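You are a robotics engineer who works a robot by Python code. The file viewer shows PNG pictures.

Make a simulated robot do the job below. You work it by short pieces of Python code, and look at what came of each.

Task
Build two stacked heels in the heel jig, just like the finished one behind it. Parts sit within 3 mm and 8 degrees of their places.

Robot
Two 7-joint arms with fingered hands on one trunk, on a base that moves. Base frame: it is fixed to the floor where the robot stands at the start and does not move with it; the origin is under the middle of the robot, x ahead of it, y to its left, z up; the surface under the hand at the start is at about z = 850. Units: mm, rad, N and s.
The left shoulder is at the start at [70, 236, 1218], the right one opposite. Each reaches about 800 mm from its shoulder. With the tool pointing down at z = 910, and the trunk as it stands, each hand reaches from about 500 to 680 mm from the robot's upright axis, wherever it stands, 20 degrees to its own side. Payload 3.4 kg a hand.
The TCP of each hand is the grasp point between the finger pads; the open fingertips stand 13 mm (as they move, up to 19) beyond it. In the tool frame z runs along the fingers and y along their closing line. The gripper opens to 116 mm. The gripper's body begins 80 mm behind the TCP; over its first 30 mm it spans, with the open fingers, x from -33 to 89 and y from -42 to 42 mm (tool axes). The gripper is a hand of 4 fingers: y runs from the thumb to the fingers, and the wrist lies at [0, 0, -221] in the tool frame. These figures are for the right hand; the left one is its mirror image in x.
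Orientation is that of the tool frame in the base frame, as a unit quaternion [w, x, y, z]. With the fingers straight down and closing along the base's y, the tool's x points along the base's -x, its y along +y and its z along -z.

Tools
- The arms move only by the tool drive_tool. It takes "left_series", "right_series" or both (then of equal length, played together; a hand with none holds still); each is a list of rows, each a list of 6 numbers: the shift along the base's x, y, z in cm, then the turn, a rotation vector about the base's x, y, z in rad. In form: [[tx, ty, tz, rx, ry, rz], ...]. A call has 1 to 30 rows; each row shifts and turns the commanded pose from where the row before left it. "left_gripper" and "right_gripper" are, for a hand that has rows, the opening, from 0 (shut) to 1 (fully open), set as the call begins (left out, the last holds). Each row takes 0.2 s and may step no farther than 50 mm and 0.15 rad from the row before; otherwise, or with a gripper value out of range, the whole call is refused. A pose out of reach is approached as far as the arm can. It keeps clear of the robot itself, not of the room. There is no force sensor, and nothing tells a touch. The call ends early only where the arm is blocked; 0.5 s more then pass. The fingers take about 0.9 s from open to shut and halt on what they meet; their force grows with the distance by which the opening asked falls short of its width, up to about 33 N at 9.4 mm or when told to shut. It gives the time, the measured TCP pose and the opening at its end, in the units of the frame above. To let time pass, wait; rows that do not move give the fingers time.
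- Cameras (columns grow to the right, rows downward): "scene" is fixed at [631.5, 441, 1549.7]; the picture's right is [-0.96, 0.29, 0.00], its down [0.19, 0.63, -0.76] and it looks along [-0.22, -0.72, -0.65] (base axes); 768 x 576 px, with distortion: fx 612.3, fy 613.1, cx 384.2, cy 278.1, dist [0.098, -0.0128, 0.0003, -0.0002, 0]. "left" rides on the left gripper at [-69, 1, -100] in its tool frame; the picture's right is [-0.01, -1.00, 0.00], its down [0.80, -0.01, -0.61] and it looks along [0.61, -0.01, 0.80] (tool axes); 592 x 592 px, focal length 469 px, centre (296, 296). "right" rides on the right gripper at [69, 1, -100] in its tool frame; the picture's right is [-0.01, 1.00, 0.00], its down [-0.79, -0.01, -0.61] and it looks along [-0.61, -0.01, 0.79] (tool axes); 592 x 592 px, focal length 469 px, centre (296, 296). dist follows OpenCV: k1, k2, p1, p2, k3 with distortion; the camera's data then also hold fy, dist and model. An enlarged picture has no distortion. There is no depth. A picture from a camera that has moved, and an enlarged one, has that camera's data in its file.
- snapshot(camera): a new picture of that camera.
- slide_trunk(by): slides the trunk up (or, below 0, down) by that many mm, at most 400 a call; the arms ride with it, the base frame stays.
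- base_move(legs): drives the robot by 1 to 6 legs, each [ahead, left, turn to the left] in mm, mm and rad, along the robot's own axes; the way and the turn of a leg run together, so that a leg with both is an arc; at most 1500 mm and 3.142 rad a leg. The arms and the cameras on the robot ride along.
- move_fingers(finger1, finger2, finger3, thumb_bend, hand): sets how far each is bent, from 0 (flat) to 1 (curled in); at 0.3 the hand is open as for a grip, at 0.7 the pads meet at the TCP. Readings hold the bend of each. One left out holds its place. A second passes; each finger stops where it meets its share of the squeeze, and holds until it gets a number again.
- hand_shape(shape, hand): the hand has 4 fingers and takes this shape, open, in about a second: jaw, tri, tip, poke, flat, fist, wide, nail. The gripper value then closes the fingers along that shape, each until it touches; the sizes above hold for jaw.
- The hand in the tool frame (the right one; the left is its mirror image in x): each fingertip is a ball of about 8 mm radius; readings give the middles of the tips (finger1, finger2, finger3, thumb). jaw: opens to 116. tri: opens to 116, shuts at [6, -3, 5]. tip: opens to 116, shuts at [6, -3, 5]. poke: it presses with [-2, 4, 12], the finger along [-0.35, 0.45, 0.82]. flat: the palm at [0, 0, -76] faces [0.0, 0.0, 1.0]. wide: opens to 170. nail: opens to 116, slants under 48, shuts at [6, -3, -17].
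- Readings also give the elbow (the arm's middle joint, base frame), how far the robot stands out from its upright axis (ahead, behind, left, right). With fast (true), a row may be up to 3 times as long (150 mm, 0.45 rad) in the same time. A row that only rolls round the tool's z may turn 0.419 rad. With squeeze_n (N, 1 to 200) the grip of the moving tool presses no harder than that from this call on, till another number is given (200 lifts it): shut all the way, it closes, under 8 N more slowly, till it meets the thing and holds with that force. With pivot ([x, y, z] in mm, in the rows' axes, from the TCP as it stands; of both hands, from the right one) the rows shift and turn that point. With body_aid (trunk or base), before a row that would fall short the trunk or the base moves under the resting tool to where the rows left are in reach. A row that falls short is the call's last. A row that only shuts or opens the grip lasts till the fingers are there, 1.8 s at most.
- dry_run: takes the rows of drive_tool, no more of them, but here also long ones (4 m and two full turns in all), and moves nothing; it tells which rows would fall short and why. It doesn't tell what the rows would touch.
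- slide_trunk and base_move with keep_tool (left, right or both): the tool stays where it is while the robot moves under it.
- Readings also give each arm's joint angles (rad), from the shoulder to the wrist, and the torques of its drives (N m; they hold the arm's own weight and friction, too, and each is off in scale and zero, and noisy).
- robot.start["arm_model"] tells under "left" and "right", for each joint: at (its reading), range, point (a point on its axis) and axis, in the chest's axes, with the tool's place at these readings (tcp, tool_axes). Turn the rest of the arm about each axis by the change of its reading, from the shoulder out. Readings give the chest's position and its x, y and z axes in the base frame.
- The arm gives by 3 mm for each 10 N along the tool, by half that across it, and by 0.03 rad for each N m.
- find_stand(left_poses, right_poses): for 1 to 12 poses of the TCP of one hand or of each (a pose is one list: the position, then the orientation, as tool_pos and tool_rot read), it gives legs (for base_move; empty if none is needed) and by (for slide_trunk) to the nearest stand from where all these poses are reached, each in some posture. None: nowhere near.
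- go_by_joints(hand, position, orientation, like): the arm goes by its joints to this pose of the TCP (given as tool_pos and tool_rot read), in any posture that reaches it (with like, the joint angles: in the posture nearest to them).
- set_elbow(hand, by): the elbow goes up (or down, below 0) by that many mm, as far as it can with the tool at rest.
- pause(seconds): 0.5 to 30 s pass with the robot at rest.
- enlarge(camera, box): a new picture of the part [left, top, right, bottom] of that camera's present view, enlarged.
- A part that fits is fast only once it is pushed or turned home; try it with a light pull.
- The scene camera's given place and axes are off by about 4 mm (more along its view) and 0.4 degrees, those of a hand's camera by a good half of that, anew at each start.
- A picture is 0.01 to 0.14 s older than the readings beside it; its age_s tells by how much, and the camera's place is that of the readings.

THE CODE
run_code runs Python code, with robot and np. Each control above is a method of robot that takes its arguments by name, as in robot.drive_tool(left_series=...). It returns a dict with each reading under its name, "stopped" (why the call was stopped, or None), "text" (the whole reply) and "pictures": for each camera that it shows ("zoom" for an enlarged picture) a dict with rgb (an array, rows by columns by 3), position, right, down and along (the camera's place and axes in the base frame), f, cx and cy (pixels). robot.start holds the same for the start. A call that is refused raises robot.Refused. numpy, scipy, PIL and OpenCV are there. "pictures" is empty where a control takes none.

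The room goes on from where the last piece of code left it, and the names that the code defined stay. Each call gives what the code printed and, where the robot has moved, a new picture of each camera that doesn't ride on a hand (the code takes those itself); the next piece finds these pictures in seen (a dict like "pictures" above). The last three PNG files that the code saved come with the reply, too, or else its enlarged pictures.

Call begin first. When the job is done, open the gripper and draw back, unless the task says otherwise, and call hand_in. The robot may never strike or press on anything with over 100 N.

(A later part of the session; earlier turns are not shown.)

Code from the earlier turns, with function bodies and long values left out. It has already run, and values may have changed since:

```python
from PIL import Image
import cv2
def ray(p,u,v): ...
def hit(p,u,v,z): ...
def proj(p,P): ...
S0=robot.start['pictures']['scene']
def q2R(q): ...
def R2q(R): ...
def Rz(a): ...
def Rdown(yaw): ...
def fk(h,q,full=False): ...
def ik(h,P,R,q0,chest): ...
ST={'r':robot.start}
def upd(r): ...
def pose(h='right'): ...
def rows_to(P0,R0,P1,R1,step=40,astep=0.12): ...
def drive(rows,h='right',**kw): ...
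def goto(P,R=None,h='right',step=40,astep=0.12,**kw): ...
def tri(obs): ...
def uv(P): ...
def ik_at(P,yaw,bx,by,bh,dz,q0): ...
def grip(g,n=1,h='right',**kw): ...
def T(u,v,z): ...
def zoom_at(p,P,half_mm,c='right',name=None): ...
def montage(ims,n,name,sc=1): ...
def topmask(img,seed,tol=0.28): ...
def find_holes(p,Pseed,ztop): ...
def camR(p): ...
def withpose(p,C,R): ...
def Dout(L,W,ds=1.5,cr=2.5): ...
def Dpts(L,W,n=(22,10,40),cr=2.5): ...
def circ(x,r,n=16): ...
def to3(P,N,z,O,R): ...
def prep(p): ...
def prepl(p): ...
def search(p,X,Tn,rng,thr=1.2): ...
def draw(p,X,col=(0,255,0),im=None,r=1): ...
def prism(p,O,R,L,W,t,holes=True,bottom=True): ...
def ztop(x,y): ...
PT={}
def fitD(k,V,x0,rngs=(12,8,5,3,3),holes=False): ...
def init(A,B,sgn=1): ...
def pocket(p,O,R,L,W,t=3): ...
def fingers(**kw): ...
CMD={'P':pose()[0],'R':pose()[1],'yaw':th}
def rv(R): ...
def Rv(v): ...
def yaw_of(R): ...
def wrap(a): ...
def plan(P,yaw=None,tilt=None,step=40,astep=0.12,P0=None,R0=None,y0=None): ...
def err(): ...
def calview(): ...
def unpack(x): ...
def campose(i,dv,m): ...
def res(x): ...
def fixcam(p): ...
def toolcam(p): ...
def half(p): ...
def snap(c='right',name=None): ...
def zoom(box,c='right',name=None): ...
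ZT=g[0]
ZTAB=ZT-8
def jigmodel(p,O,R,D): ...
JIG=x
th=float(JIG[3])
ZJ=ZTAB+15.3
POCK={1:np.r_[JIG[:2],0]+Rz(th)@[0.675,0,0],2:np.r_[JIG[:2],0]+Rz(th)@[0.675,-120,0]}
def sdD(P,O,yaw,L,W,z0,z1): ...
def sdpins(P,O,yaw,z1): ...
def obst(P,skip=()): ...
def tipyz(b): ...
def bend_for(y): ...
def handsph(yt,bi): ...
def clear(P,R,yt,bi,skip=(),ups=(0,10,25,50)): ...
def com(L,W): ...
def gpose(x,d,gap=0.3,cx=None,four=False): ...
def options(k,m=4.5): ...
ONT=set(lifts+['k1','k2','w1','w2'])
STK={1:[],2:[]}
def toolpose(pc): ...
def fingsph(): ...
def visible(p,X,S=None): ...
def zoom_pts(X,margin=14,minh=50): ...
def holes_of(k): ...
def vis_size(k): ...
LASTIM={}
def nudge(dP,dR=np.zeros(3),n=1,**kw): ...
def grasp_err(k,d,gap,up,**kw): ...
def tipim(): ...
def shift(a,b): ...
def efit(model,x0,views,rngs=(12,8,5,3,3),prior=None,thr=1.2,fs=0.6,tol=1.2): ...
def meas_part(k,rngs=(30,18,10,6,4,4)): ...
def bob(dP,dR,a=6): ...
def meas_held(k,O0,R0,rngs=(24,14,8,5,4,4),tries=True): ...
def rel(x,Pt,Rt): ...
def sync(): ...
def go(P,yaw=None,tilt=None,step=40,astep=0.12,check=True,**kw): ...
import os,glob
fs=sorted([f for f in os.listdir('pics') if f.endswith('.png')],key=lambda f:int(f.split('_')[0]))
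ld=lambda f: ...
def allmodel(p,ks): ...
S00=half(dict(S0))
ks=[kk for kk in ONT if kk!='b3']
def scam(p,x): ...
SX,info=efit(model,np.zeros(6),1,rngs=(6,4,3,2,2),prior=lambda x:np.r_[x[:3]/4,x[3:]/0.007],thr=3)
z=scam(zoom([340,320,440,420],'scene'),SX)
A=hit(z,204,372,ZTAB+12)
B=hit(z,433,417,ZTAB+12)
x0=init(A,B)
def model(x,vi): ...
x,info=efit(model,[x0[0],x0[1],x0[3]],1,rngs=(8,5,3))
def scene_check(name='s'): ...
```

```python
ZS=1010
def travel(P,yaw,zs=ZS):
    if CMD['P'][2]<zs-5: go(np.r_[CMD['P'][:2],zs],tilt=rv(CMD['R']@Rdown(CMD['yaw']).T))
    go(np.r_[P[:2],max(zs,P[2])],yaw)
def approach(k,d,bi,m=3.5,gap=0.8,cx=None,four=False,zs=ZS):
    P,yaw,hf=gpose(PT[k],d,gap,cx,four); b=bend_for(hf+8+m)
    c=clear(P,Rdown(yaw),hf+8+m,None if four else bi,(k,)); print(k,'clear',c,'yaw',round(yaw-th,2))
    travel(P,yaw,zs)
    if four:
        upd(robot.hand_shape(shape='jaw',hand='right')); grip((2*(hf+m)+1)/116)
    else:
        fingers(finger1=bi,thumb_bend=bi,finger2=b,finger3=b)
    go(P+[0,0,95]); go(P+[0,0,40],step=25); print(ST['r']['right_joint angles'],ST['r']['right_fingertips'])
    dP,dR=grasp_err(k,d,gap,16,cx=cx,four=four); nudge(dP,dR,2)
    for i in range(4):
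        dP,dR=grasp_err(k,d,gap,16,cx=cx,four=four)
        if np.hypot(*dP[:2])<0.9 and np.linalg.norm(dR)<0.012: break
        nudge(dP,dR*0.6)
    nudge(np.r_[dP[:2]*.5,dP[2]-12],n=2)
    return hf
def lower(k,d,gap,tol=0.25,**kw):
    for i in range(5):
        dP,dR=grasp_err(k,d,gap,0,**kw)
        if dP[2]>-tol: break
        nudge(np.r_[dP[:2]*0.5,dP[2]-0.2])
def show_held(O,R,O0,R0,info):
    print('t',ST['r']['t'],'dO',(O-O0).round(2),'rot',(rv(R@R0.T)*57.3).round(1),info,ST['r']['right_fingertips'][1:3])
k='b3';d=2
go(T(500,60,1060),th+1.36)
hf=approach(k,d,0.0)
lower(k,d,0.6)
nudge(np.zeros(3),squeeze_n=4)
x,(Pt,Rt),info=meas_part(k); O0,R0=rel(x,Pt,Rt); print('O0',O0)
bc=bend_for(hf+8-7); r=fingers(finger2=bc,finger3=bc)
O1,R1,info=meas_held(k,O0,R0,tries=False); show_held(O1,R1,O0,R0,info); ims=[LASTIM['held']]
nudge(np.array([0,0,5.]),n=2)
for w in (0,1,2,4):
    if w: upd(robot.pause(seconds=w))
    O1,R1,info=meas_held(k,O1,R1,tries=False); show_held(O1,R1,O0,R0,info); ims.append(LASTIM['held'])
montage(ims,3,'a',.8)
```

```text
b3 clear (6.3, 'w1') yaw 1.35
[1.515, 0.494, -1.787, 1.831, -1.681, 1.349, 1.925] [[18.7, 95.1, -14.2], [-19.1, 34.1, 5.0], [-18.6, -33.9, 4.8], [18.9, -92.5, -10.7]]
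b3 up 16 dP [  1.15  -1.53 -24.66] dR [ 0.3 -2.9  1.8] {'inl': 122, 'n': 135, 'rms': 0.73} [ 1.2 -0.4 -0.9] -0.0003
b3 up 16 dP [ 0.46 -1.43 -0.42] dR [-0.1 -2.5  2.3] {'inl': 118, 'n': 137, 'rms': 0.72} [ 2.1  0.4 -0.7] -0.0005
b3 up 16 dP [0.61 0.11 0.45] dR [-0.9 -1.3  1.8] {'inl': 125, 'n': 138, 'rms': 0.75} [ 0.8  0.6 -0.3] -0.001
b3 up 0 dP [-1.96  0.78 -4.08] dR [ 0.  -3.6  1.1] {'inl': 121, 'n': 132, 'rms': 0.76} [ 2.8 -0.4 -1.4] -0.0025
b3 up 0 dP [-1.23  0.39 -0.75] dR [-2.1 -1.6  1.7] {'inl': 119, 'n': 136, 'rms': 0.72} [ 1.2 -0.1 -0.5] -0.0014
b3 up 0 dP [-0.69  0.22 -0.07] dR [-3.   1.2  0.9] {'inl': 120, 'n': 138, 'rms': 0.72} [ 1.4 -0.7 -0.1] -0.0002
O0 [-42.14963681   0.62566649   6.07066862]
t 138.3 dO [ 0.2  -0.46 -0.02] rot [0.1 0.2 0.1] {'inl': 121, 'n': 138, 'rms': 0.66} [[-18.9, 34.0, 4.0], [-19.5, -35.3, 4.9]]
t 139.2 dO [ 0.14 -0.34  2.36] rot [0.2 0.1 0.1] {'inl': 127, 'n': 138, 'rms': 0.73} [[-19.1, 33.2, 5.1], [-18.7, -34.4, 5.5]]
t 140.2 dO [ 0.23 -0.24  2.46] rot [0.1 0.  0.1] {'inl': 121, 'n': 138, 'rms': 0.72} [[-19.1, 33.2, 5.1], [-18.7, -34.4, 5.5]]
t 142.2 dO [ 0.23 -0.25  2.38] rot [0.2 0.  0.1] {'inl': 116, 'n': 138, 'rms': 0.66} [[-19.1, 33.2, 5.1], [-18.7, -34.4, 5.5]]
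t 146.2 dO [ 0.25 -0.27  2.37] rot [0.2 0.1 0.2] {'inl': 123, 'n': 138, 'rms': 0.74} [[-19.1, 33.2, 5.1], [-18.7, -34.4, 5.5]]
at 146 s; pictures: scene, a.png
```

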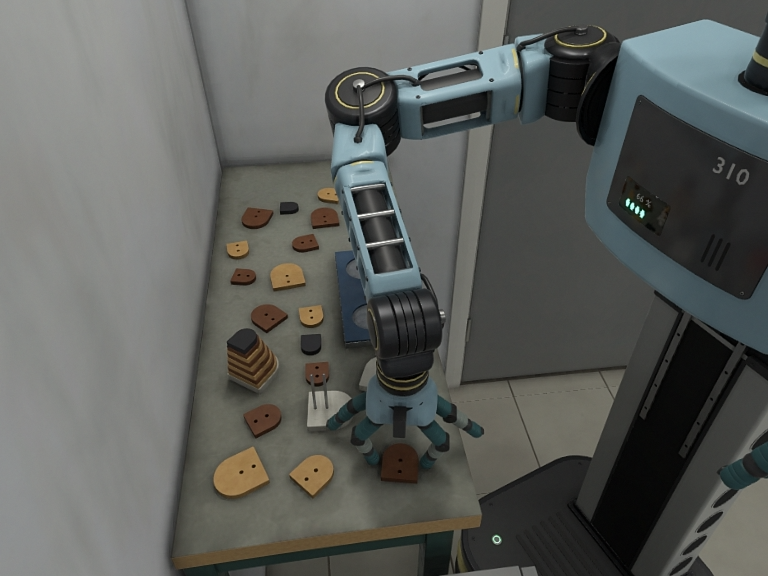

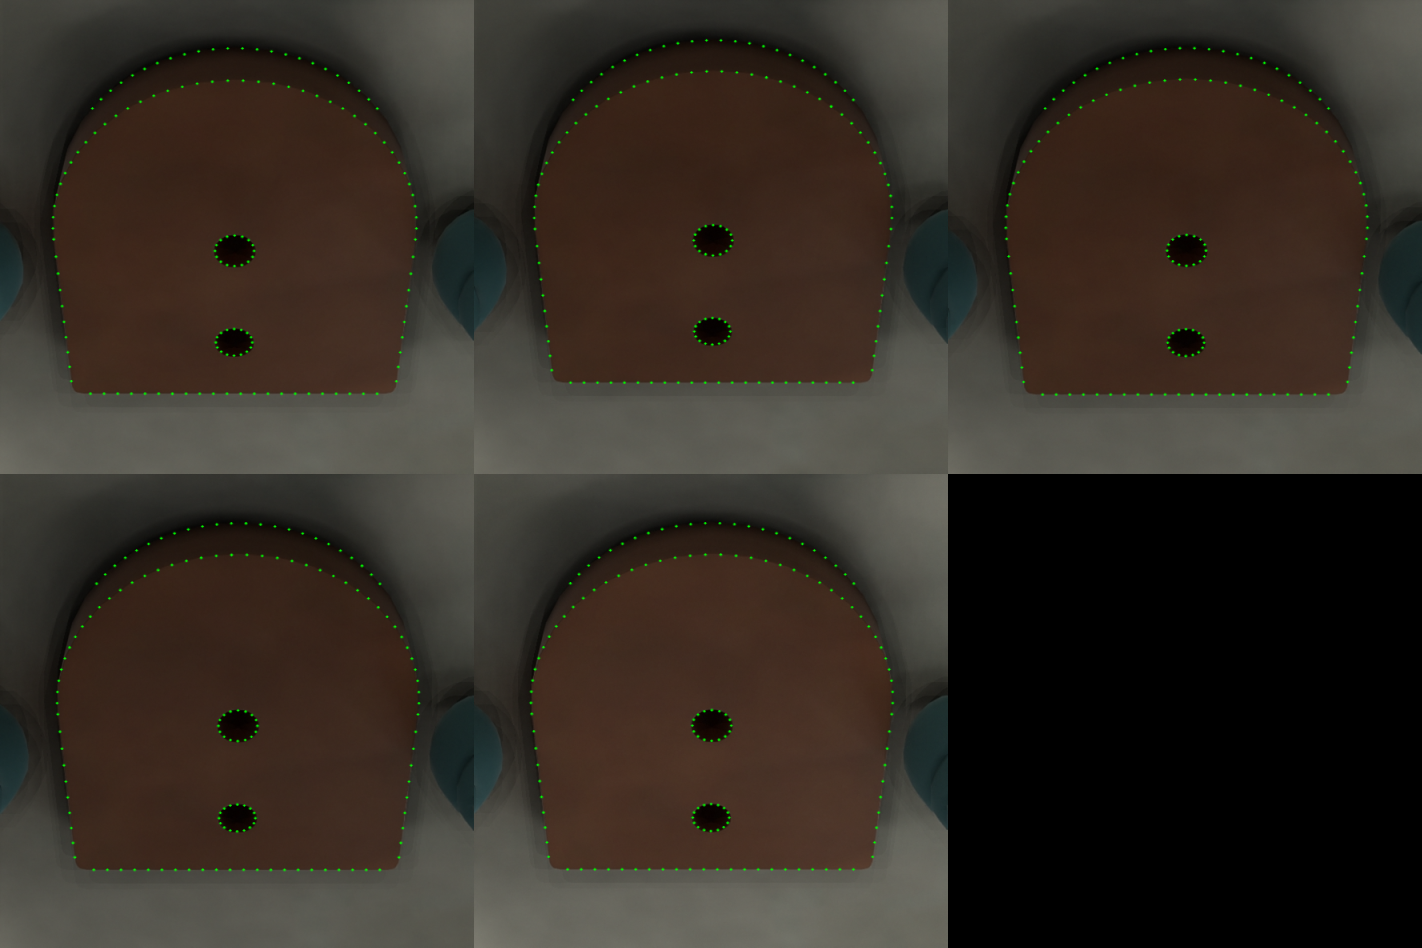

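```python
lower(k,d,1.7)
x,(Pt,Rt),info=meas_part(k); O0,R0=rel(x,Pt,Rt); print('O0',O0)
r=fingers(finger2=bc,finger3=bc)
O1,R1,info=meas_held(k,O0,R0,tries=False); show_held(O1,R1,O0,R0,info); ims=[LASTIM['held']]
for i in range(2):
    nudge(np.array([0,0,-1.]))
    O1,R1,info=meas_held(k,O1,R1,tries=False); show_held(O1,R1,O0,R0,info)
ims.append(LASTIM['held'])
nudge(np.array([0,0,8.]),n=2)
for w in (0,1,2,4):
    if w: upd(robot.pause(seconds=w))
    O1,R1,info=meas_held(k,O1,R1,tries=False); show_held(O1,R1,O0,R0,info); ims.append(LASTIM['held'])
montage(ims,3,'a',.8)
```

```text
b3 up 0 dP [-0.7   0.03 -1.87] dR [-0.9 -1.4 -6.6] {'inl': 118, 'n': 138, 'rms': 0.77} [-0.1 -0.2  0. ] -0.0012
b3 up 0 dP [-0.15 -0.43 -0.05] dR [-2.  -0.8 -7.7] {'inl': 124, 'n': 138, 'rms': 0.73} [1.2 0.3 0. ] -0.0033
O0 [-41.83381909  -0.34380537   6.79719444]
t 148.2 dO [ 0.12  0.02 -0.12] rot [ 0.   0.2 -0. ] {'inl': 118, 'n': 130, 'rms': 0.75} [[-18.8, 30.8, 4.8], [-19.1, -29.7, 4.9]]
t 148.6 dO [ 0.14 -0.12 -0.11] rot [ 0.   0.1 -0. ] {'inl': 116, 'n': 130, 'rms': 0.76} [[-18.8, 30.8, 4.8], [-19.1, -29.7, 4.9]]
t 148.9 dO [ 0.19 -0.39 -0.17] rot [ 0.   0.2 -0. ] {'inl': 111, 'n': 127, 'rms': 0.76} [[-18.7, 28.9, 5.2], [-19.1, -29.7, 4.9]]
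t 149.8 dO [ 0.23 -0.24  0.38] rot [ 0.1  0.2 -0.1] {'inl': 111, 'n': 127, 'rms': 0.7} [[-19.1, 30.0, 5.5], [-19.1, -29.7, 4.9]]
t 150.8 dO [ 0.23 -0.24  0.36] rot [ 0.   0.2 -0.1] {'inl': 112, 'n': 127, 'rms': 0.67} [[-19.1, 30.0, 5.5], [-19.1, -29.7, 4.9]]
t 152.8 dO [ 0.23 -0.24  0.36] rot [ 0.1  0.3 -0.1] {'inl': 118, 'n': 127, 'rms': 0.72} [[-19.1, 30.0, 5.5], [-19.1, -29.7, 4.9]]
t 156.8 dO [ 0.23 -0.25  0.35] rot [ 0.1  0.3 -0. ] {'inl': 123, 'n': 127, 'rms': 0.73} [[-19.1, 30.0, 5.5], [-19.1, -29.7, 4.9]]
at 157 s; pictures: scene, a.png
```

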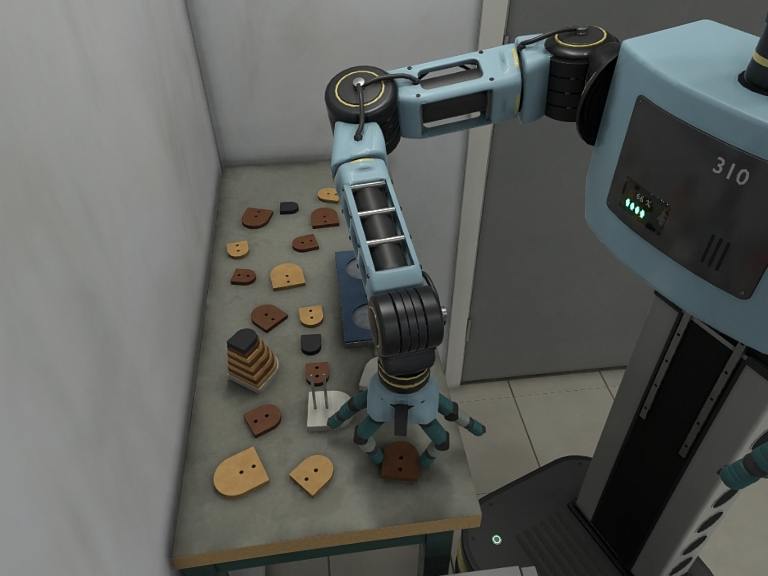

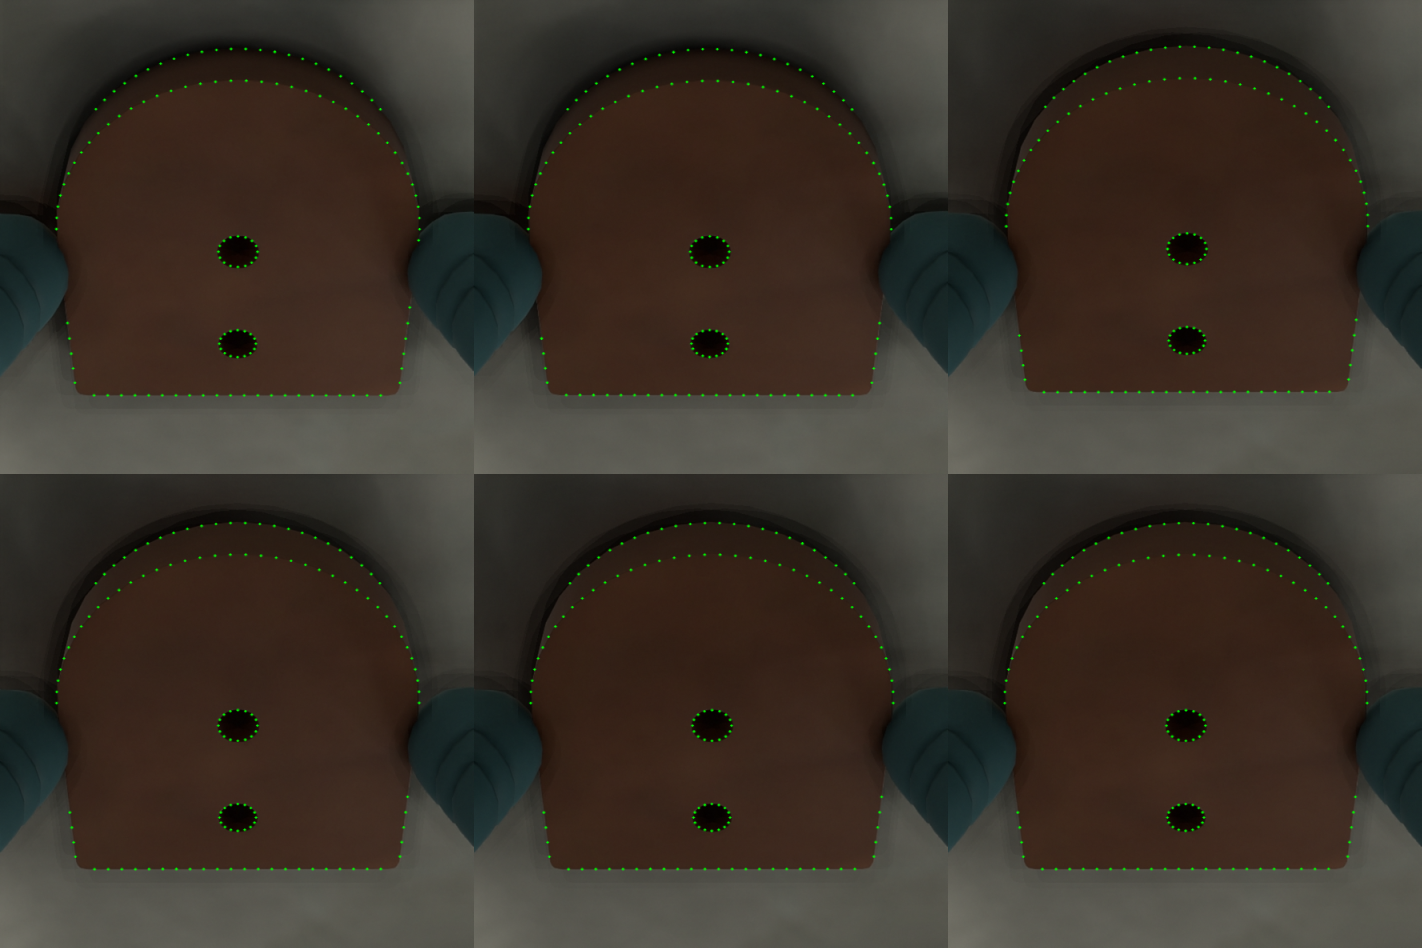

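```python
for rep in range(3):
    rows=[[-.5,.5,.1,0,0,0]]*3+[[.5,-.5,-.1,0,0,0]]*3+[[0,0,0,0,0,-0.08]]*3+[[0,0,0,0,0,0.08]]*3
    if rep==2: rows=[[-2,2,0.2,0,0,0],[0]*6,[2,-2,-0.2,0,0,0],[0]*6]*2
    drive(rows)
    O1,R1,info=meas_held(k,O1,R1,tries=False); show_held(O1,R1,O0,R0,info)
Pm,Rm=pose(); print((Pm+Rm@O1)[2]-ZT)
```

```text
t 159.8 dO [ 0.19 -0.24  0.43] rot [ 0.2  0.2 -0. ] {'inl': 116, 'n': 127, 'rms': 0.73} [[-19.1, 30.0, 5.5], [-19.1, -29.7, 4.9]]
t 162.7 dO [ 0.23 -0.25  0.43] rot [ 0.1  0.2 -0. ] {'inl': 114, 'n': 127, 'rms': 0.66} [[-19.1, 30.0, 5.5], [-19.1, -29.7, 4.9]]
t 164.9 dO [ 0.19 -0.22  0.52] rot [ 0.1  0.2 -0. ] {'inl': 119, 'n': 127, 'rms': 0.7} [[-19.1, 30.0, 5.5], [-19.1, -29.7, 4.9]]
3.4880461340176225
at 165 s; pictures: scene, 442_zoom.png, 444_zoom.png, 446_zoom.png
```

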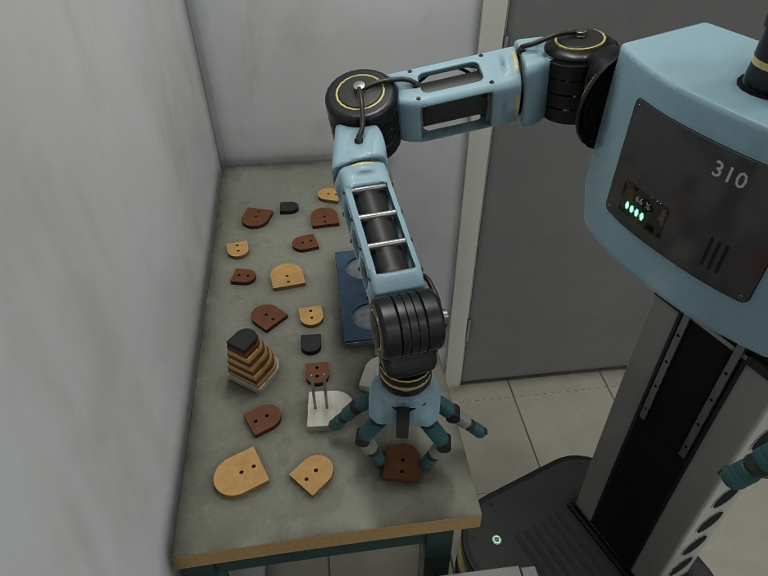

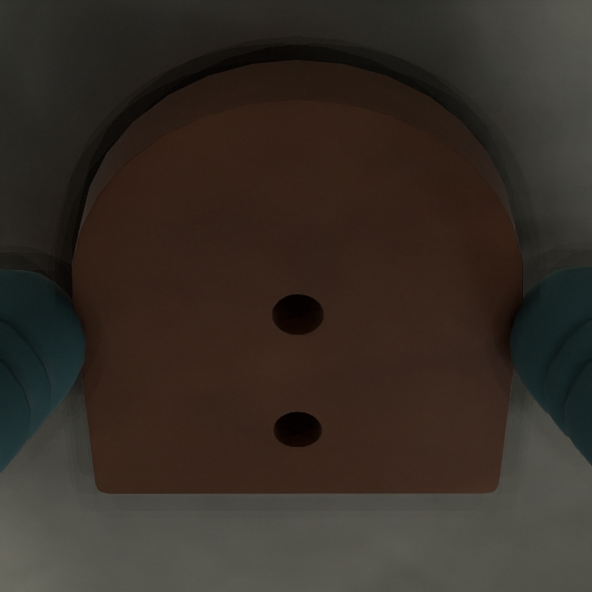

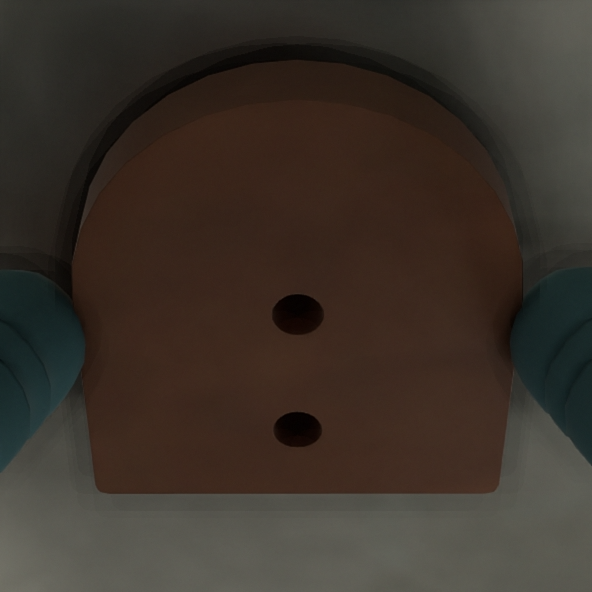

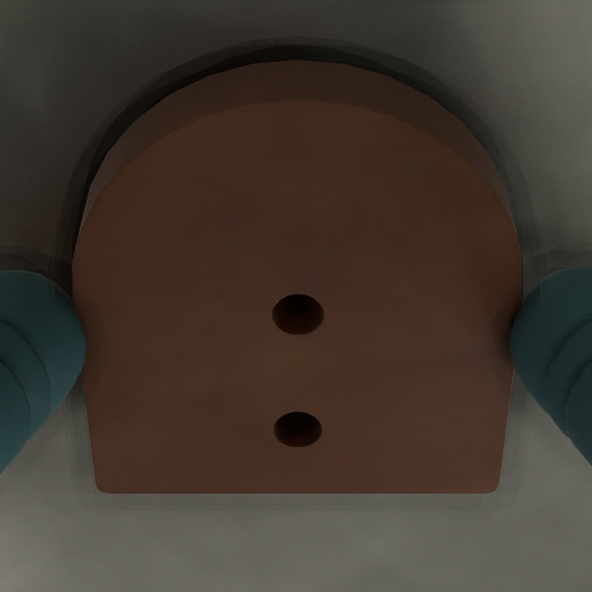

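```python
nudge(np.array([3.,-1.,-3.5]),n=2)
for i in range(4):
    nudge(np.array([0,0,-1.2]))
    O1,R1,info=meas_held(k,O1,R1,tries=False); show_held(O1,R1,O0,R0,info); print('    z',pose()[0][2],ST['r']['right_joint torques'])
nudge(np.array([0,0,10.]),n=2)
O1,R1,info=meas_held(k,O1,R1,tries=False); show_held(O1,R1,O0,R0,info); Pm,Rm=pose(); hgt=(Pm+Rm@O1)[2]-ZT; print(hgt)
nudge(np.array([0,0,-hgt-1.5]),n=2)
O1,R1,info=meas_held(k,O1,R1,tries=False); show_held(O1,R1,O0,R0,info); Pm,Rm=pose(); print((Pm+Rm@O1)[2]-ZT)
b=bend_for(hf+8+4); fingers(finger2=b,finger3=b); print(ST['r']['right_fingertips'])
nudge(np.array([0,0,25.]),n=2)
x,(Pt,Rt),info=meas_part(k,rngs=(60,40,25,12,6,4)); print(x-PT[k],info); PT[k]=np.r_[x[:2],ZT,x[3:]]
sync(); go(np.r_[CMD['P'][:2],ZS]); scene_check()
```

```text
t 166.2 dO [ 0.09 -0.23  0.58] rot [ 0.1  0.  -0. ] {'inl': 109, 'n': 127, 'rms': 0.75} [[-19.1, 30.0, 5.5], [-19.1, -29.7, 4.9]]
    z 864.3 [11.9, -0.49, 5.87, 0.66, -0.07, -0.07, 0.03]
t 166.8 dO [ 0.05 -0.26  0.18] rot [0.1 0.  0. ] {'inl': 117, 'n': 127, 'rms': 0.74} [[-19.1, 30.0, 5.5], [-19.1, -29.7, 4.9]]
    z 864.5 [11.87, 0.08, 5.34, 1.29, -0.06, -0.06, 0.09]
t 167.2 dO [-0.06 -0.13  0.01] rot [ 0.1  0.1 -0. ] {'inl': 115, 'n': 127, 'rms': 0.75} [[-19.1, 30.0, 5.5], [-19.1, -29.7, 4.9]]
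    z 863.7 [11.83, 0.33, 5.31, 0.96, -0.02, 0.02, -0.04]
t 167.4 dO [-0.08 -0.13  0.  ] rot [ 0.1  0.1 -0. ] {'inl': 108, 'n': 127, 'rms': 0.75} [[-19.1, 30.0, 5.5], [-19.1, -29.7, 4.9]]
    z 863.6 [11.21, 0.45, 4.9, 0.74, -0.1, 0.08, 0.0]
t 168.3 dO [ 0.12 -0.17  0.6 ] rot [-0.   0.2 -0.1] {'inl': 115, 'n': 127, 'rms': 0.72} [[-19.1, 30.0, 5.5], [-19.1, -29.7, 4.9]]
5.585340870834784
t 169.1 dO [ 0.07 -0.16  0.64] rot [ 0.   0.1 -0.1] {'inl': 119, 'n': 127, 'rms': 0.78} [[-19.1, 30.0, 5.5], [-19.1, -29.7, 4.9]]
1.27388924765512
[[19.1, 95.2, -14.7], [-18.8, 35.0, 5.5], [-18.7, -33.9, 5.9], [20.2, -89.5, -9.4]]
[ 6.41855798e+00 -1.34401345e+00 -1.55493692e+00 -2.42952365e-03
  0.00000000e+00  0.00000000e+00  0.00000000e+00] {'inl': 116, 'n': 136, 'rms': 0.74}
at 173 s; pictures: scene, s.png
```

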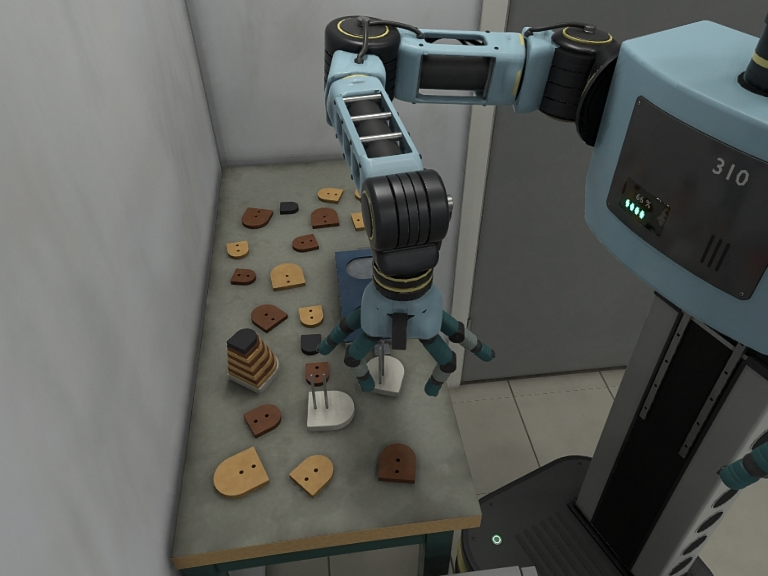

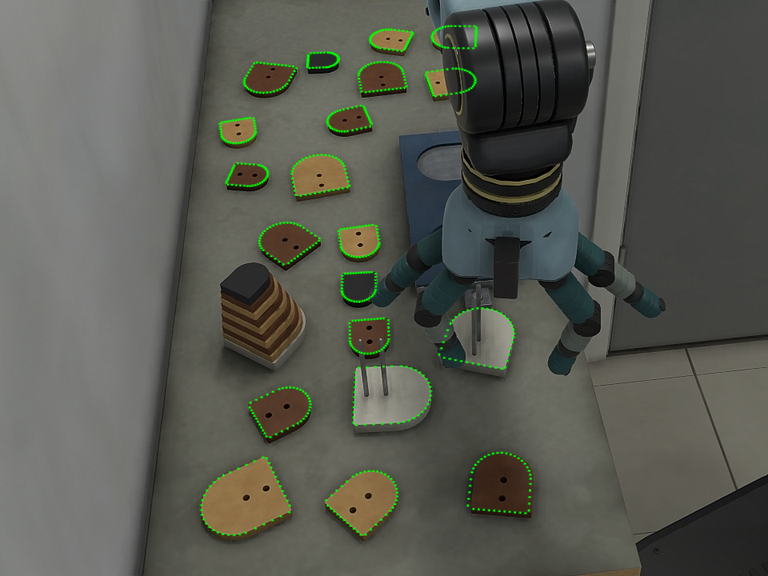

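```python
k='w2';d=2
P,yaw,hf=gpose(PT[k],d,2.6,25,True); print(clear(P,Rdown(yaw),hf+12,None,(k,)))
hf=approach(k,d,None,m=4,gap=2.6,cx=25,four=True)
lower(k,d,2.6,cx=25,four=True)
x,(Pt,Rt),info=meas_part(k); O0,R0=rel(x,Pt,Rt); print('O0',O0); ims=[LASTIM['part']]
r=grip(0.3,squeeze_n=14); print(r['right_gripper_width'],r['right_fingertips'])
O1,R1,info=meas_held(k,O0,R0,tries=False); show_held(O1,R1,O0,R0,info); ims.append(LASTIM['held'])
nudge(np.array([0,0,9.]),n=3)
for w in (0,2,3):
    if w: upd(robot.pause(seconds=w))
    O1,R1,info=meas_held(k,O1,R1,tries=False); show_held(O1,R1,O0,R0,info)
ims.append(LASTIM['held']); Pm,Rm=pose(); print((Pm+Rm@O1)[2]-ZTAB-12)
montage(ims,3,'a')
```

```text
(7.6, 'w2pins')
w2 clear (7.6, 'w2pins') yaw 1.2
[1.515, 0.96, -1.815, 2.142, -1.761, 1.344, 1.93] [[19.1, 40.8, 4.9], [-18.9, 41.7, 4.2], [-19.1, -41.5, 3.8], [19.5, -41.9, 5.4]]
w2 up 16 dP [  0.     3.66 -26.68] dR [1.  3.4 1.7] {'inl': 72, 'n': 82, 'rms': 0.37} [-0.3  0.   0.5] -0.0017
w2 up 16 dP [ 0.08 -0.16 -1.03] dR [ 3.1 -2.4  0.3] {'inl': 75, 'n': 82, 'rms': 0.39} [ 0.3  0.9 -0.3] -0.0015
w2 up 0 dP [-1.47  0.76 -3.73] dR [ 1.8 -2.3  1.2] {'inl': 79, 'n': 82, 'rms': 0.47} [0.5 0.4 0.4] -0.0016
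w2 up 0 dP [-0.7   0.01 -0.05] dR [ 2.7 -1.3  0.4] {'inl': 77, 'n': 82, 'rms': 0.41} [-0.3  0.4 -0.9] -0.0025
O0 [-24.66132094   0.61149313   3.57202228]
50.8 [[19.6, 33.1, 4.5], [-19.5, 33.9, 5.0], [-19.0, -34.6, 5.3], [19.5, -33.0, 4.5]]
t 182.5 dO [-0.35 -1.04 -0.63] rot [0.6 0.6 0.5] {'inl': 67, 'n': 74, 'rms': 0.62} [[-19.5, 33.9, 5.0], [-19.0, -34.6, 5.3]]
t 183.6 dO [-0.35 -1.22 -0.67] rot [0.5 0.3 0.6] {'inl': 66, 'n': 76, 'rms': 0.53} [[-19.5, 33.9, 5.0], [-19.0, -34.6, 5.3]]
t 185.6 dO [-0.31 -1.2  -0.7 ] rot [0.6 0.4 0.6] {'inl': 67, 'n': 75, 'rms': 0.62} [[-19.5, 33.9, 5.0], [-19.0, -34.6, 5.3]]
t 188.6 dO [-0.33 -1.21 -0.68] rot [0.6 0.3 0.6] {'inl': 68, 'n': 76, 'rms': 0.59} [[-19.5, 33.9, 5.0], [-19.0, -34.6, 5.3]]
9.84489230619829
at 189 s; pictures: scene, a.png
```

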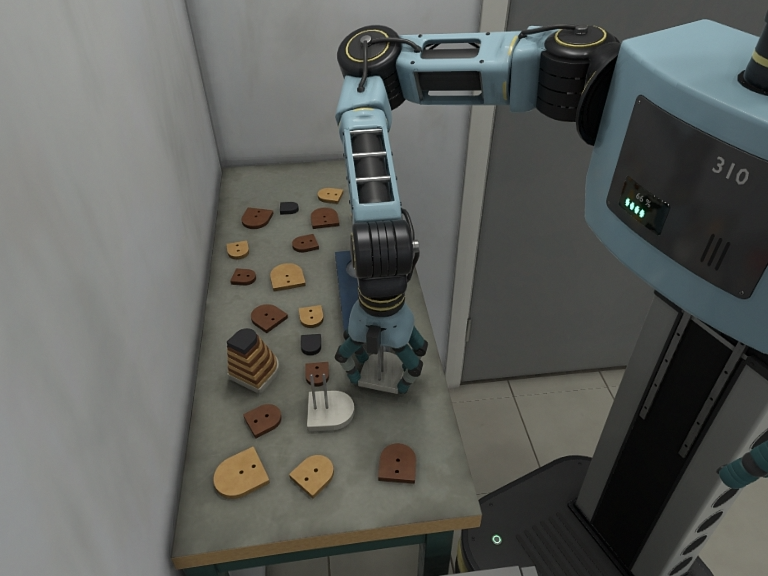

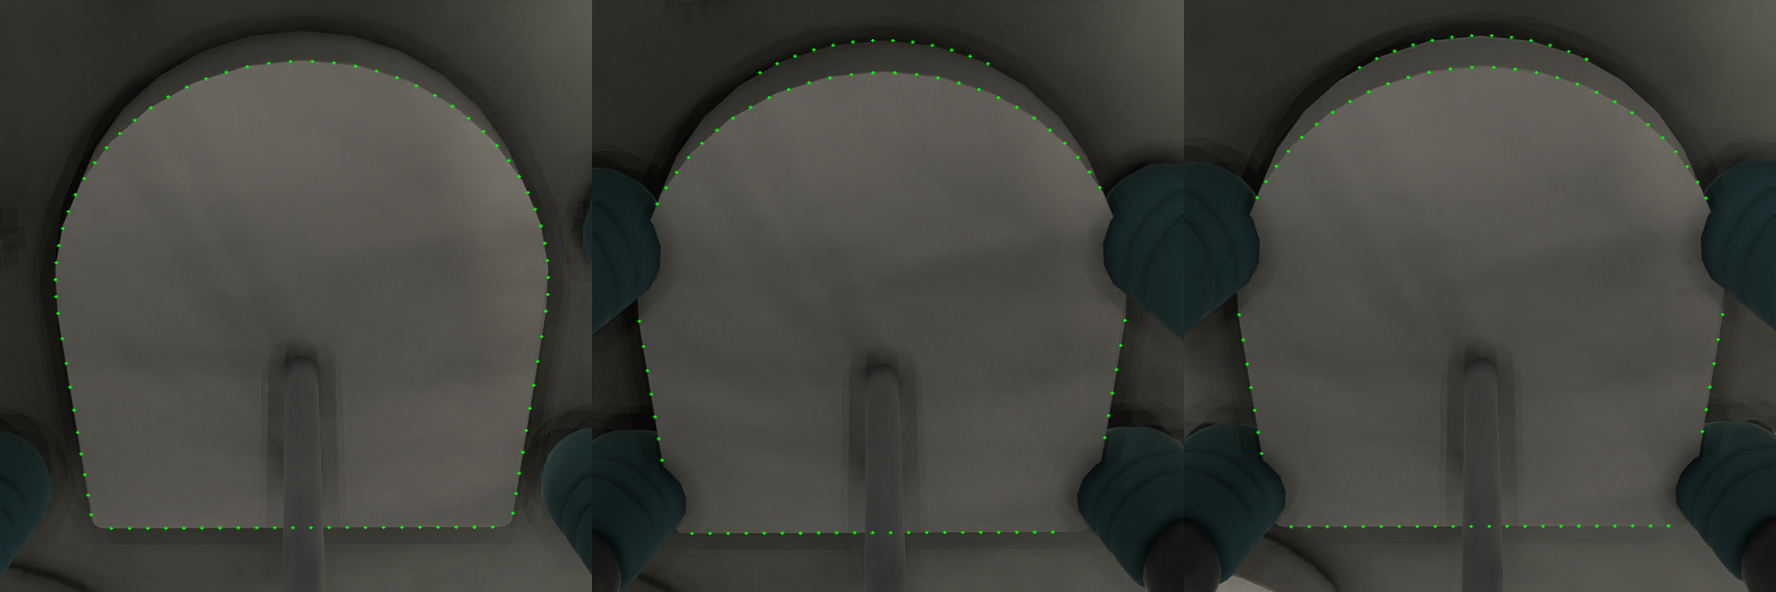

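```python
def sd2(q,L,W):
    R=W/2; x=q[:,0]; y=abs(q[:,1])
    return np.where(x>L-R,np.hypot(x-(L-R),y)-R,np.hypot(np.maximum(-x,0),np.maximum(y-R,0))+np.minimum(np.maximum(-x,y-R),0))
def blocked(C,X,O,R,L,W,t,m=1.0):
    c=(C-O)@R; q=(X-O)@R; out=np.zeros(len(X),bool)
    for z in (0,-t/2,-t):
        s=(z-c[2])/(q[:,2]-c[2]); P=c+s[:,None]*(q-c); out|=(s>0)&(q[:,2]<z-0.5)&(sd2(P,L,W)<m)
    return out
BASE={}   # stack -> [x,y,yaw]
ZB=ZJ-3+12
def layer(j): return 63-3*j,58-3*j,(12 if j==0 else 9 if j==9 else 8)
def ztopl(j): return ZB+8*j+(1 if j==9 else 0)
def stackO(s,j): return np.r_[BASE[s][:2],ztopl(j)],Rz(BASE[s][2])
def world_pts(p,held=None,jig=True,stacks=(1,2)):
    Xs=[];Ts=[];Vs=[];tag=[]
    if jig:
        X,Tn,v=jigmodel(p,JIG[:3],Rz(th),JIG[4:]); n=144
        for s in (1,2):
            if STK[s]:  # pocket holds a base: use only rim top
                v[(s-1)*n:s*n]=False
        Xs.append(X);Ts.append(Tn);Vs.append(v);tag.append(np.full(len(X),-1))
    for s in stacks:
        for j in range(len(STK[s])):
            L,W,t=layer(j); O,R=stackO(s,j); P,N=Dpts(L-.1,W-.1); X,Tn=to3(P,N,0,O,R); v=np.ones(len(X),bool)
            if j<len(STK[s])-1: v&=~(N[:,0]<-.9)
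            Xs.append(X);Ts.append(Tn);Vs.append(v);tag.append(np.full(len(X),s*100+j))
    X=np.vstack(Xs);Tn=np.vstack(Ts);v=np.concatenate(Vs);tag=np.concatenate(tag); C=p['position']
    v&=visible(p,X)
    for s in (1,2):
        for j in range(len(STK[s])): v&=~blocked(C,X,*stackO(s,j),*layer(j),m=0.5)
    if held:
        Pt,Rt=toolpose(p); v&=~blocked(C,X,Pt+Rt@held['O'],Rt@held['R'],*PT[held['k']][4:7],m=1.0)
    a=proj(p,X); H_,W_=p['rgb'].shape[:2]; v&=(a>5).all(1)&(a[:,0]<W_-6)&(a[:,1]<H_-6)
    return X[v],Tn[v],tag[v]
def locate(s,held=None,box=None,rngs=(10,6,4,2,2),**kw):
    p=fixcam(snap() if box is None else zoom(box)); prepl(p); piv=np.r_[POCK[s][:2],ZJ]; R0_=camR(p); C0=p['position']
    def cam(x): return withpose(p,piv+Rv(x[3:])@(C0-piv)+x[:3],Rv(x[3:])@R0_)
    best=None
    for o in [(0,0,0),(1,0,0),(-1,0,0),(0,1,0),(0,-1,0),(0,0,1.5),(0,0,-1.5)]:
        x=np.r_[o,0,0,0].astype(float)
        for rg in (rngs[:2],rngs[2:]):
            X,Tn,tag=world_pts(cam(x),held,**kw); ones=np.ones(len(X),bool)
            x,info=efit(lambda x,vi:(cam(x),X,Tn,ones),x,1,rngs=rg,prior=lambda x:np.r_[x[:3]/4,x[3:]/0.003],thr=1.0,fs=0.4,tol=0.8)
        if best is None or info['inl']/info['n']>best[1]['inl']/best[1]['n']: best=(x,info,X)
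        if info['inl']>0.75*info['n']: break
    x,info,X=best; pc=cam(x); LASTIM['loc']=draw(pc,X,r=.6); info['x']=np.r_[x[:3].round(1),(x[3:]*1000).round(1)].tolist()
    return pc,info
def place_err(s,j,held,up,remeas=True,**kw):
    """error of the held part against its seat (+up), level and square"""
    if remeas:
        O,R,info=meas_held(held['k'],held['O'],held['R'],rngs=(14,8,5,4,4),tries=False)
        if info['inl']<0.6*info['n']: O,R,info=meas_held(held['k'],held['O'],held['R'])
        if info['inl']<0.55*info['n']: raise RuntimeError('held part poorly seen %s'%info)
        held['slip']=(O-held['O']); held['O'],held['R']=O,R
    pc,li=locate(s,held,**kw); Pt,Rt=toolpose(pc)
    if li['inl']<0.5*li['n'] or li['inl']<30: raise RuntimeError('poor location %s'%li)
    Ow,Rw=Pt+Rt@held['O'],Rt@held['R']; L,W,t=layer(j)
    Og,Rg=(np.r_[POCK[s][:2],ZB],Rz(th)) if j==0 else stackO(s,j)
    ref=np.array([L/2 if j==0 else 18,0,-t]); e=(Og+Rg@ref+[0,0,up])-(Ow+Rw@ref); dR=rv(Rg@Rw.T)
    lever=Ow+Rw@ref-Pt; CMD['P']=Pt
    print(held['k'],'up',up,'e',e.round(2),'dR',(dR*1000).round(1),'O',held['O'].round(2),li)
    return e,dR,lever
def correct(e,dR,lever,g=1.,gr=1.,n=1):
    nudge(e*g-np.cross(dR*gr,lever),dR*gr,n)
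def target_tool(s,j,held,up,d):
    Og,Rg=(np.r_[POCK[s][:2],ZB],Rz(th)) if j==0 else stackO(s,j)
    Rt=Rg@held['R'].T; y=th+d*np.pi/2; y+=wrap(yaw_of(Rt)-y)
    return Og+[0,0,up]-Rt@held['O'],y,rv(Rt@Rdown(y).T)
HELD=dict(k='w2',O=O1,R=R1); ONT.discard('w2')
sync(); go(np.r_[CMD['P'][:2],950],step=20)
P,y,tl=target_tool(2,0,HELD,18,2)
go(np.r_[P[:2],950],y,tl,step=20,astep=0.1); go(P,y,tl,step=15); print(ST['r']['right_joint angles'])
e,dR,lv=place_err(2,0,HELD,18)
montage([LASTIM['held'],LASTIM['loc']],2,'a')
```

```text
[1.527, 1.822, -1.906, 2.279, -1.82, 1.292, -0.74]
w2 up 18 e [1.86 0.79 0.94] dR [ 11.   -7.3 -12. ] O [-25.43  -0.59   2.92] {'inl': 39, 'n': 50, 'rms': 0.26, 'x': [-0.0, -1.4, -0.6, -0.2, 0.4, 0.6]}
at 197 s; pictures: scene, a.png
```

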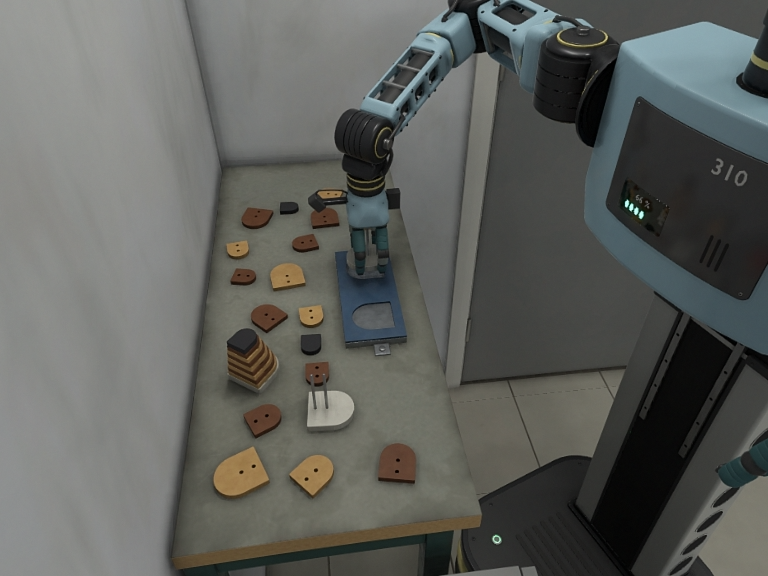

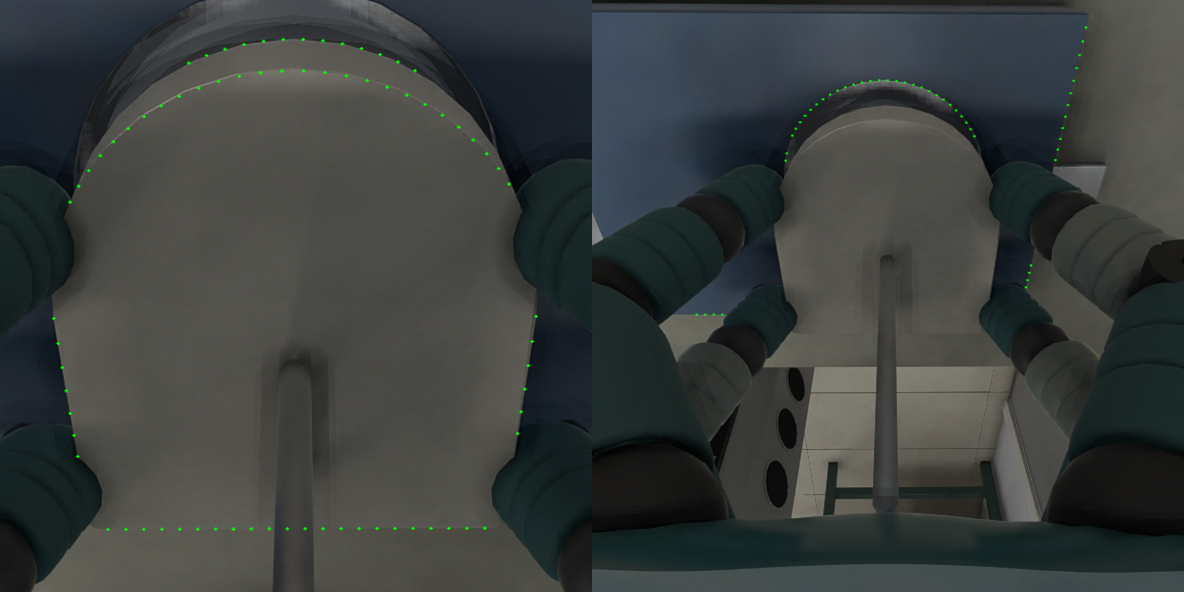

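```python
def jigmodel(p,O,R,D):
    L,W,sp,x0,x1,y0,y1=D; Xs=[];Ts=[];Vs=[]
    for o in (O,O+R@[0,-sp,0]):
        a,b,c=pocket(p,o,R,L,W); Xs.append(a);Ts.append(b);Vs.append(c)
    n1,n2=150,64; ys=np.linspace(y0+2,y1-2,n1); xs=np.linspace(x0+2,x1-2,n2)
    P=np.vstack([np.c_[x0+0*ys,ys],np.c_[x1+0*ys,ys],np.c_[xs,y0+0*xs],np.c_[xs,y1+0*xs]])
    N=np.vstack([np.tile([-1,0],(n1,1)),np.tile([1,0],(n1,1)),np.tile([0,-1],(n2,1)),np.tile([0,1],(n2,1))])
    a,b=to3(P,N,0,O,R); d=p['position']-a; d/=np.linalg.norm(d,axis=1)[:,None]; dn=((np.c_[N,0*N[:,0]]@R.T)*d).sum(1)
    return np.vstack(Xs+[a]),np.vstack(Ts+[b]),np.concatenate(Vs+[(dn<0.02)|(dn>0.09)])
def world_pts(p,held=None,jig=True,stacks=(1,2)):
    Xs=[];Ts=[];Vs=[];tag=[]
    if jig:
        X,Tn,v=jigmodel(p,JIG[:3],Rz(th),JIG[4:]); n=164
        for s in (1,2):
            if STK[s]: v[(s-1)*n:s*n]=False
        Xs.append(X);Ts.append(Tn);Vs.append(v);tag.append(np.full(len(X),-1))
    for s in stacks:
        for j in range(len(STK[s])):
            L,W,t=layer(j); O,R=stackO(s,j); P,N=Dpts(L-.1,W-.1); X,Tn=to3(P,N,0,O,R); v=np.ones(len(X),bool)
            if j<len(STK[s])-1: v&=~(N[:,0]<-.9)
            Xs.append(X);Ts.append(Tn);Vs.append(v);tag.append(np.full(len(X),s*100+j))
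    X=np.vstack(Xs);Tn=np.vstack(Ts);v=np.concatenate(Vs);tag=np.concatenate(tag); C=p['position']
    v&=visible(p,X)
    for s in (1,2):
        for j in range(len(STK[s])): v&=~blocked(C,X,*stackO(s,j),*layer(j),m=0.5)
    if held:
        Pt,Rt=toolpose(p); v&=~blocked(C,X,Pt+Rt@held['O'],Rt@held['R'],*PT[held['k']][4:7],m=1.0)
    a=proj(p,X); H_,W_=p['rgb'].shape[:2]; v&=(a>5).all(1)&(a[:,0]<W_-6)&(a[:,1]<H_-6)
    return X[v],Tn[v],tag[v]
correct(e,dR,lv,n=2)
e,dR,lv=place_err(2,0,HELD,18)
correct(e+[0,0,-8],dR,lv,n=2)
e,dR,lv=place_err(2,0,HELD,10)
correct(e+[0,0,-4.5],dR,lv,gr=.7,n=2)
e,dR,lv=place_err(2,0,HELD,5)
pc,li=locate(2,HELD); z=zoom([150,0,450,300]); z=withpose(z,pc['position'],camR(pc)); X,_,_=world_pts(z,HELD)
montage([LASTIM['loc'],draw(z,X,r=.7)],2,'a')
```

```text
w2 up 18 e [-0.24  0.69 -0.77] dR [ 5.6 -5.4 -3.9] O [-25.43  -0.64   2.93] {'inl': 119, 'n': 151, 'rms': 0.2, 'x': [0.6, -0.1, 0.5, -0.4, 0.4, 1.4]}
w2 up 10 e [-1.33 -0.42 -0.95] dR [7.4 3.4 0.9] O [-25.04  -0.68   2.79] {'inl': 117, 'n': 134, 'rms': 0.22, 'x': [1.8, 0.7, 0.6, -9.2, 0.5, 0.9]}
w2 up 5 e [ 0.08 -0.45 -0.78] dR [-5.3 10.7  7.1] O [-25.1   -0.68   2.78] {'inl': 142, 'n': 180, 'rms': 0.17, 'x': [0.2, 0.4, 2.3, -0.3, -9.2, -0.4]}
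at 199 s; pictures: scene, a.png
```

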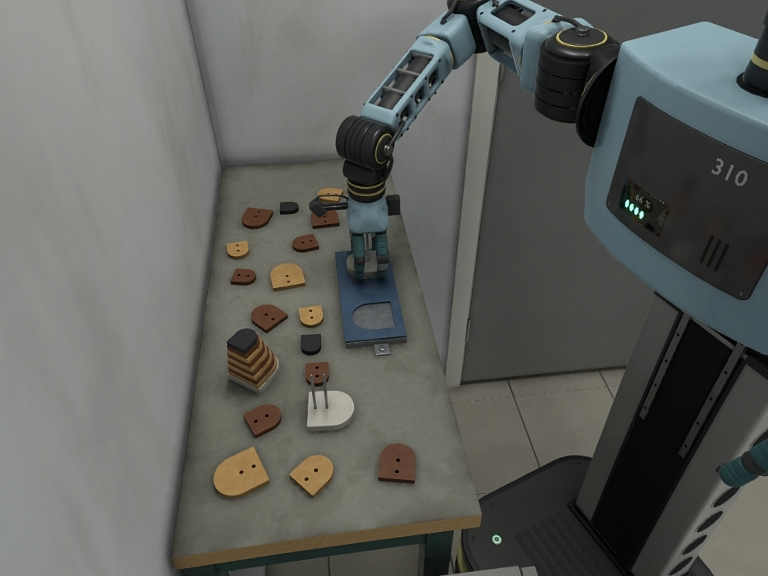

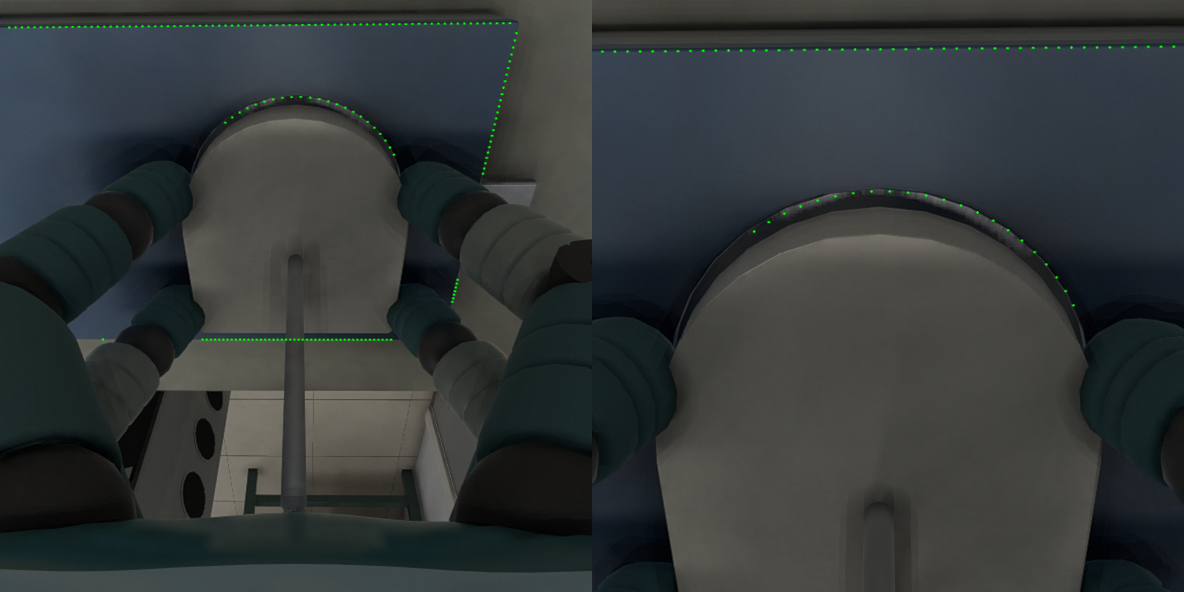

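```python
def blue(rgb,s=0.9):
    f=cv2.GaussianBlur(rgb.astype(np.float32),(0,0),s); return (f[...,2]-f[...,0])/(f.sum(2)+25)
def g8(a,lo,hi): return np.repeat((np.clip((a-lo)/(hi-lo),0,1)*255).astype(np.uint8)[...,None],3,2)
zf=zoom([76,0,516,440])
montage([g8(blue(zf['rgb']),-.05,.2),g8(blue(z['rgb']),-.05,.2),np.clip(z['rgb']*2.2,0,255).astype(np.uint8)],3,'a')
```

```text
at 199 s; pictures: a.png
```

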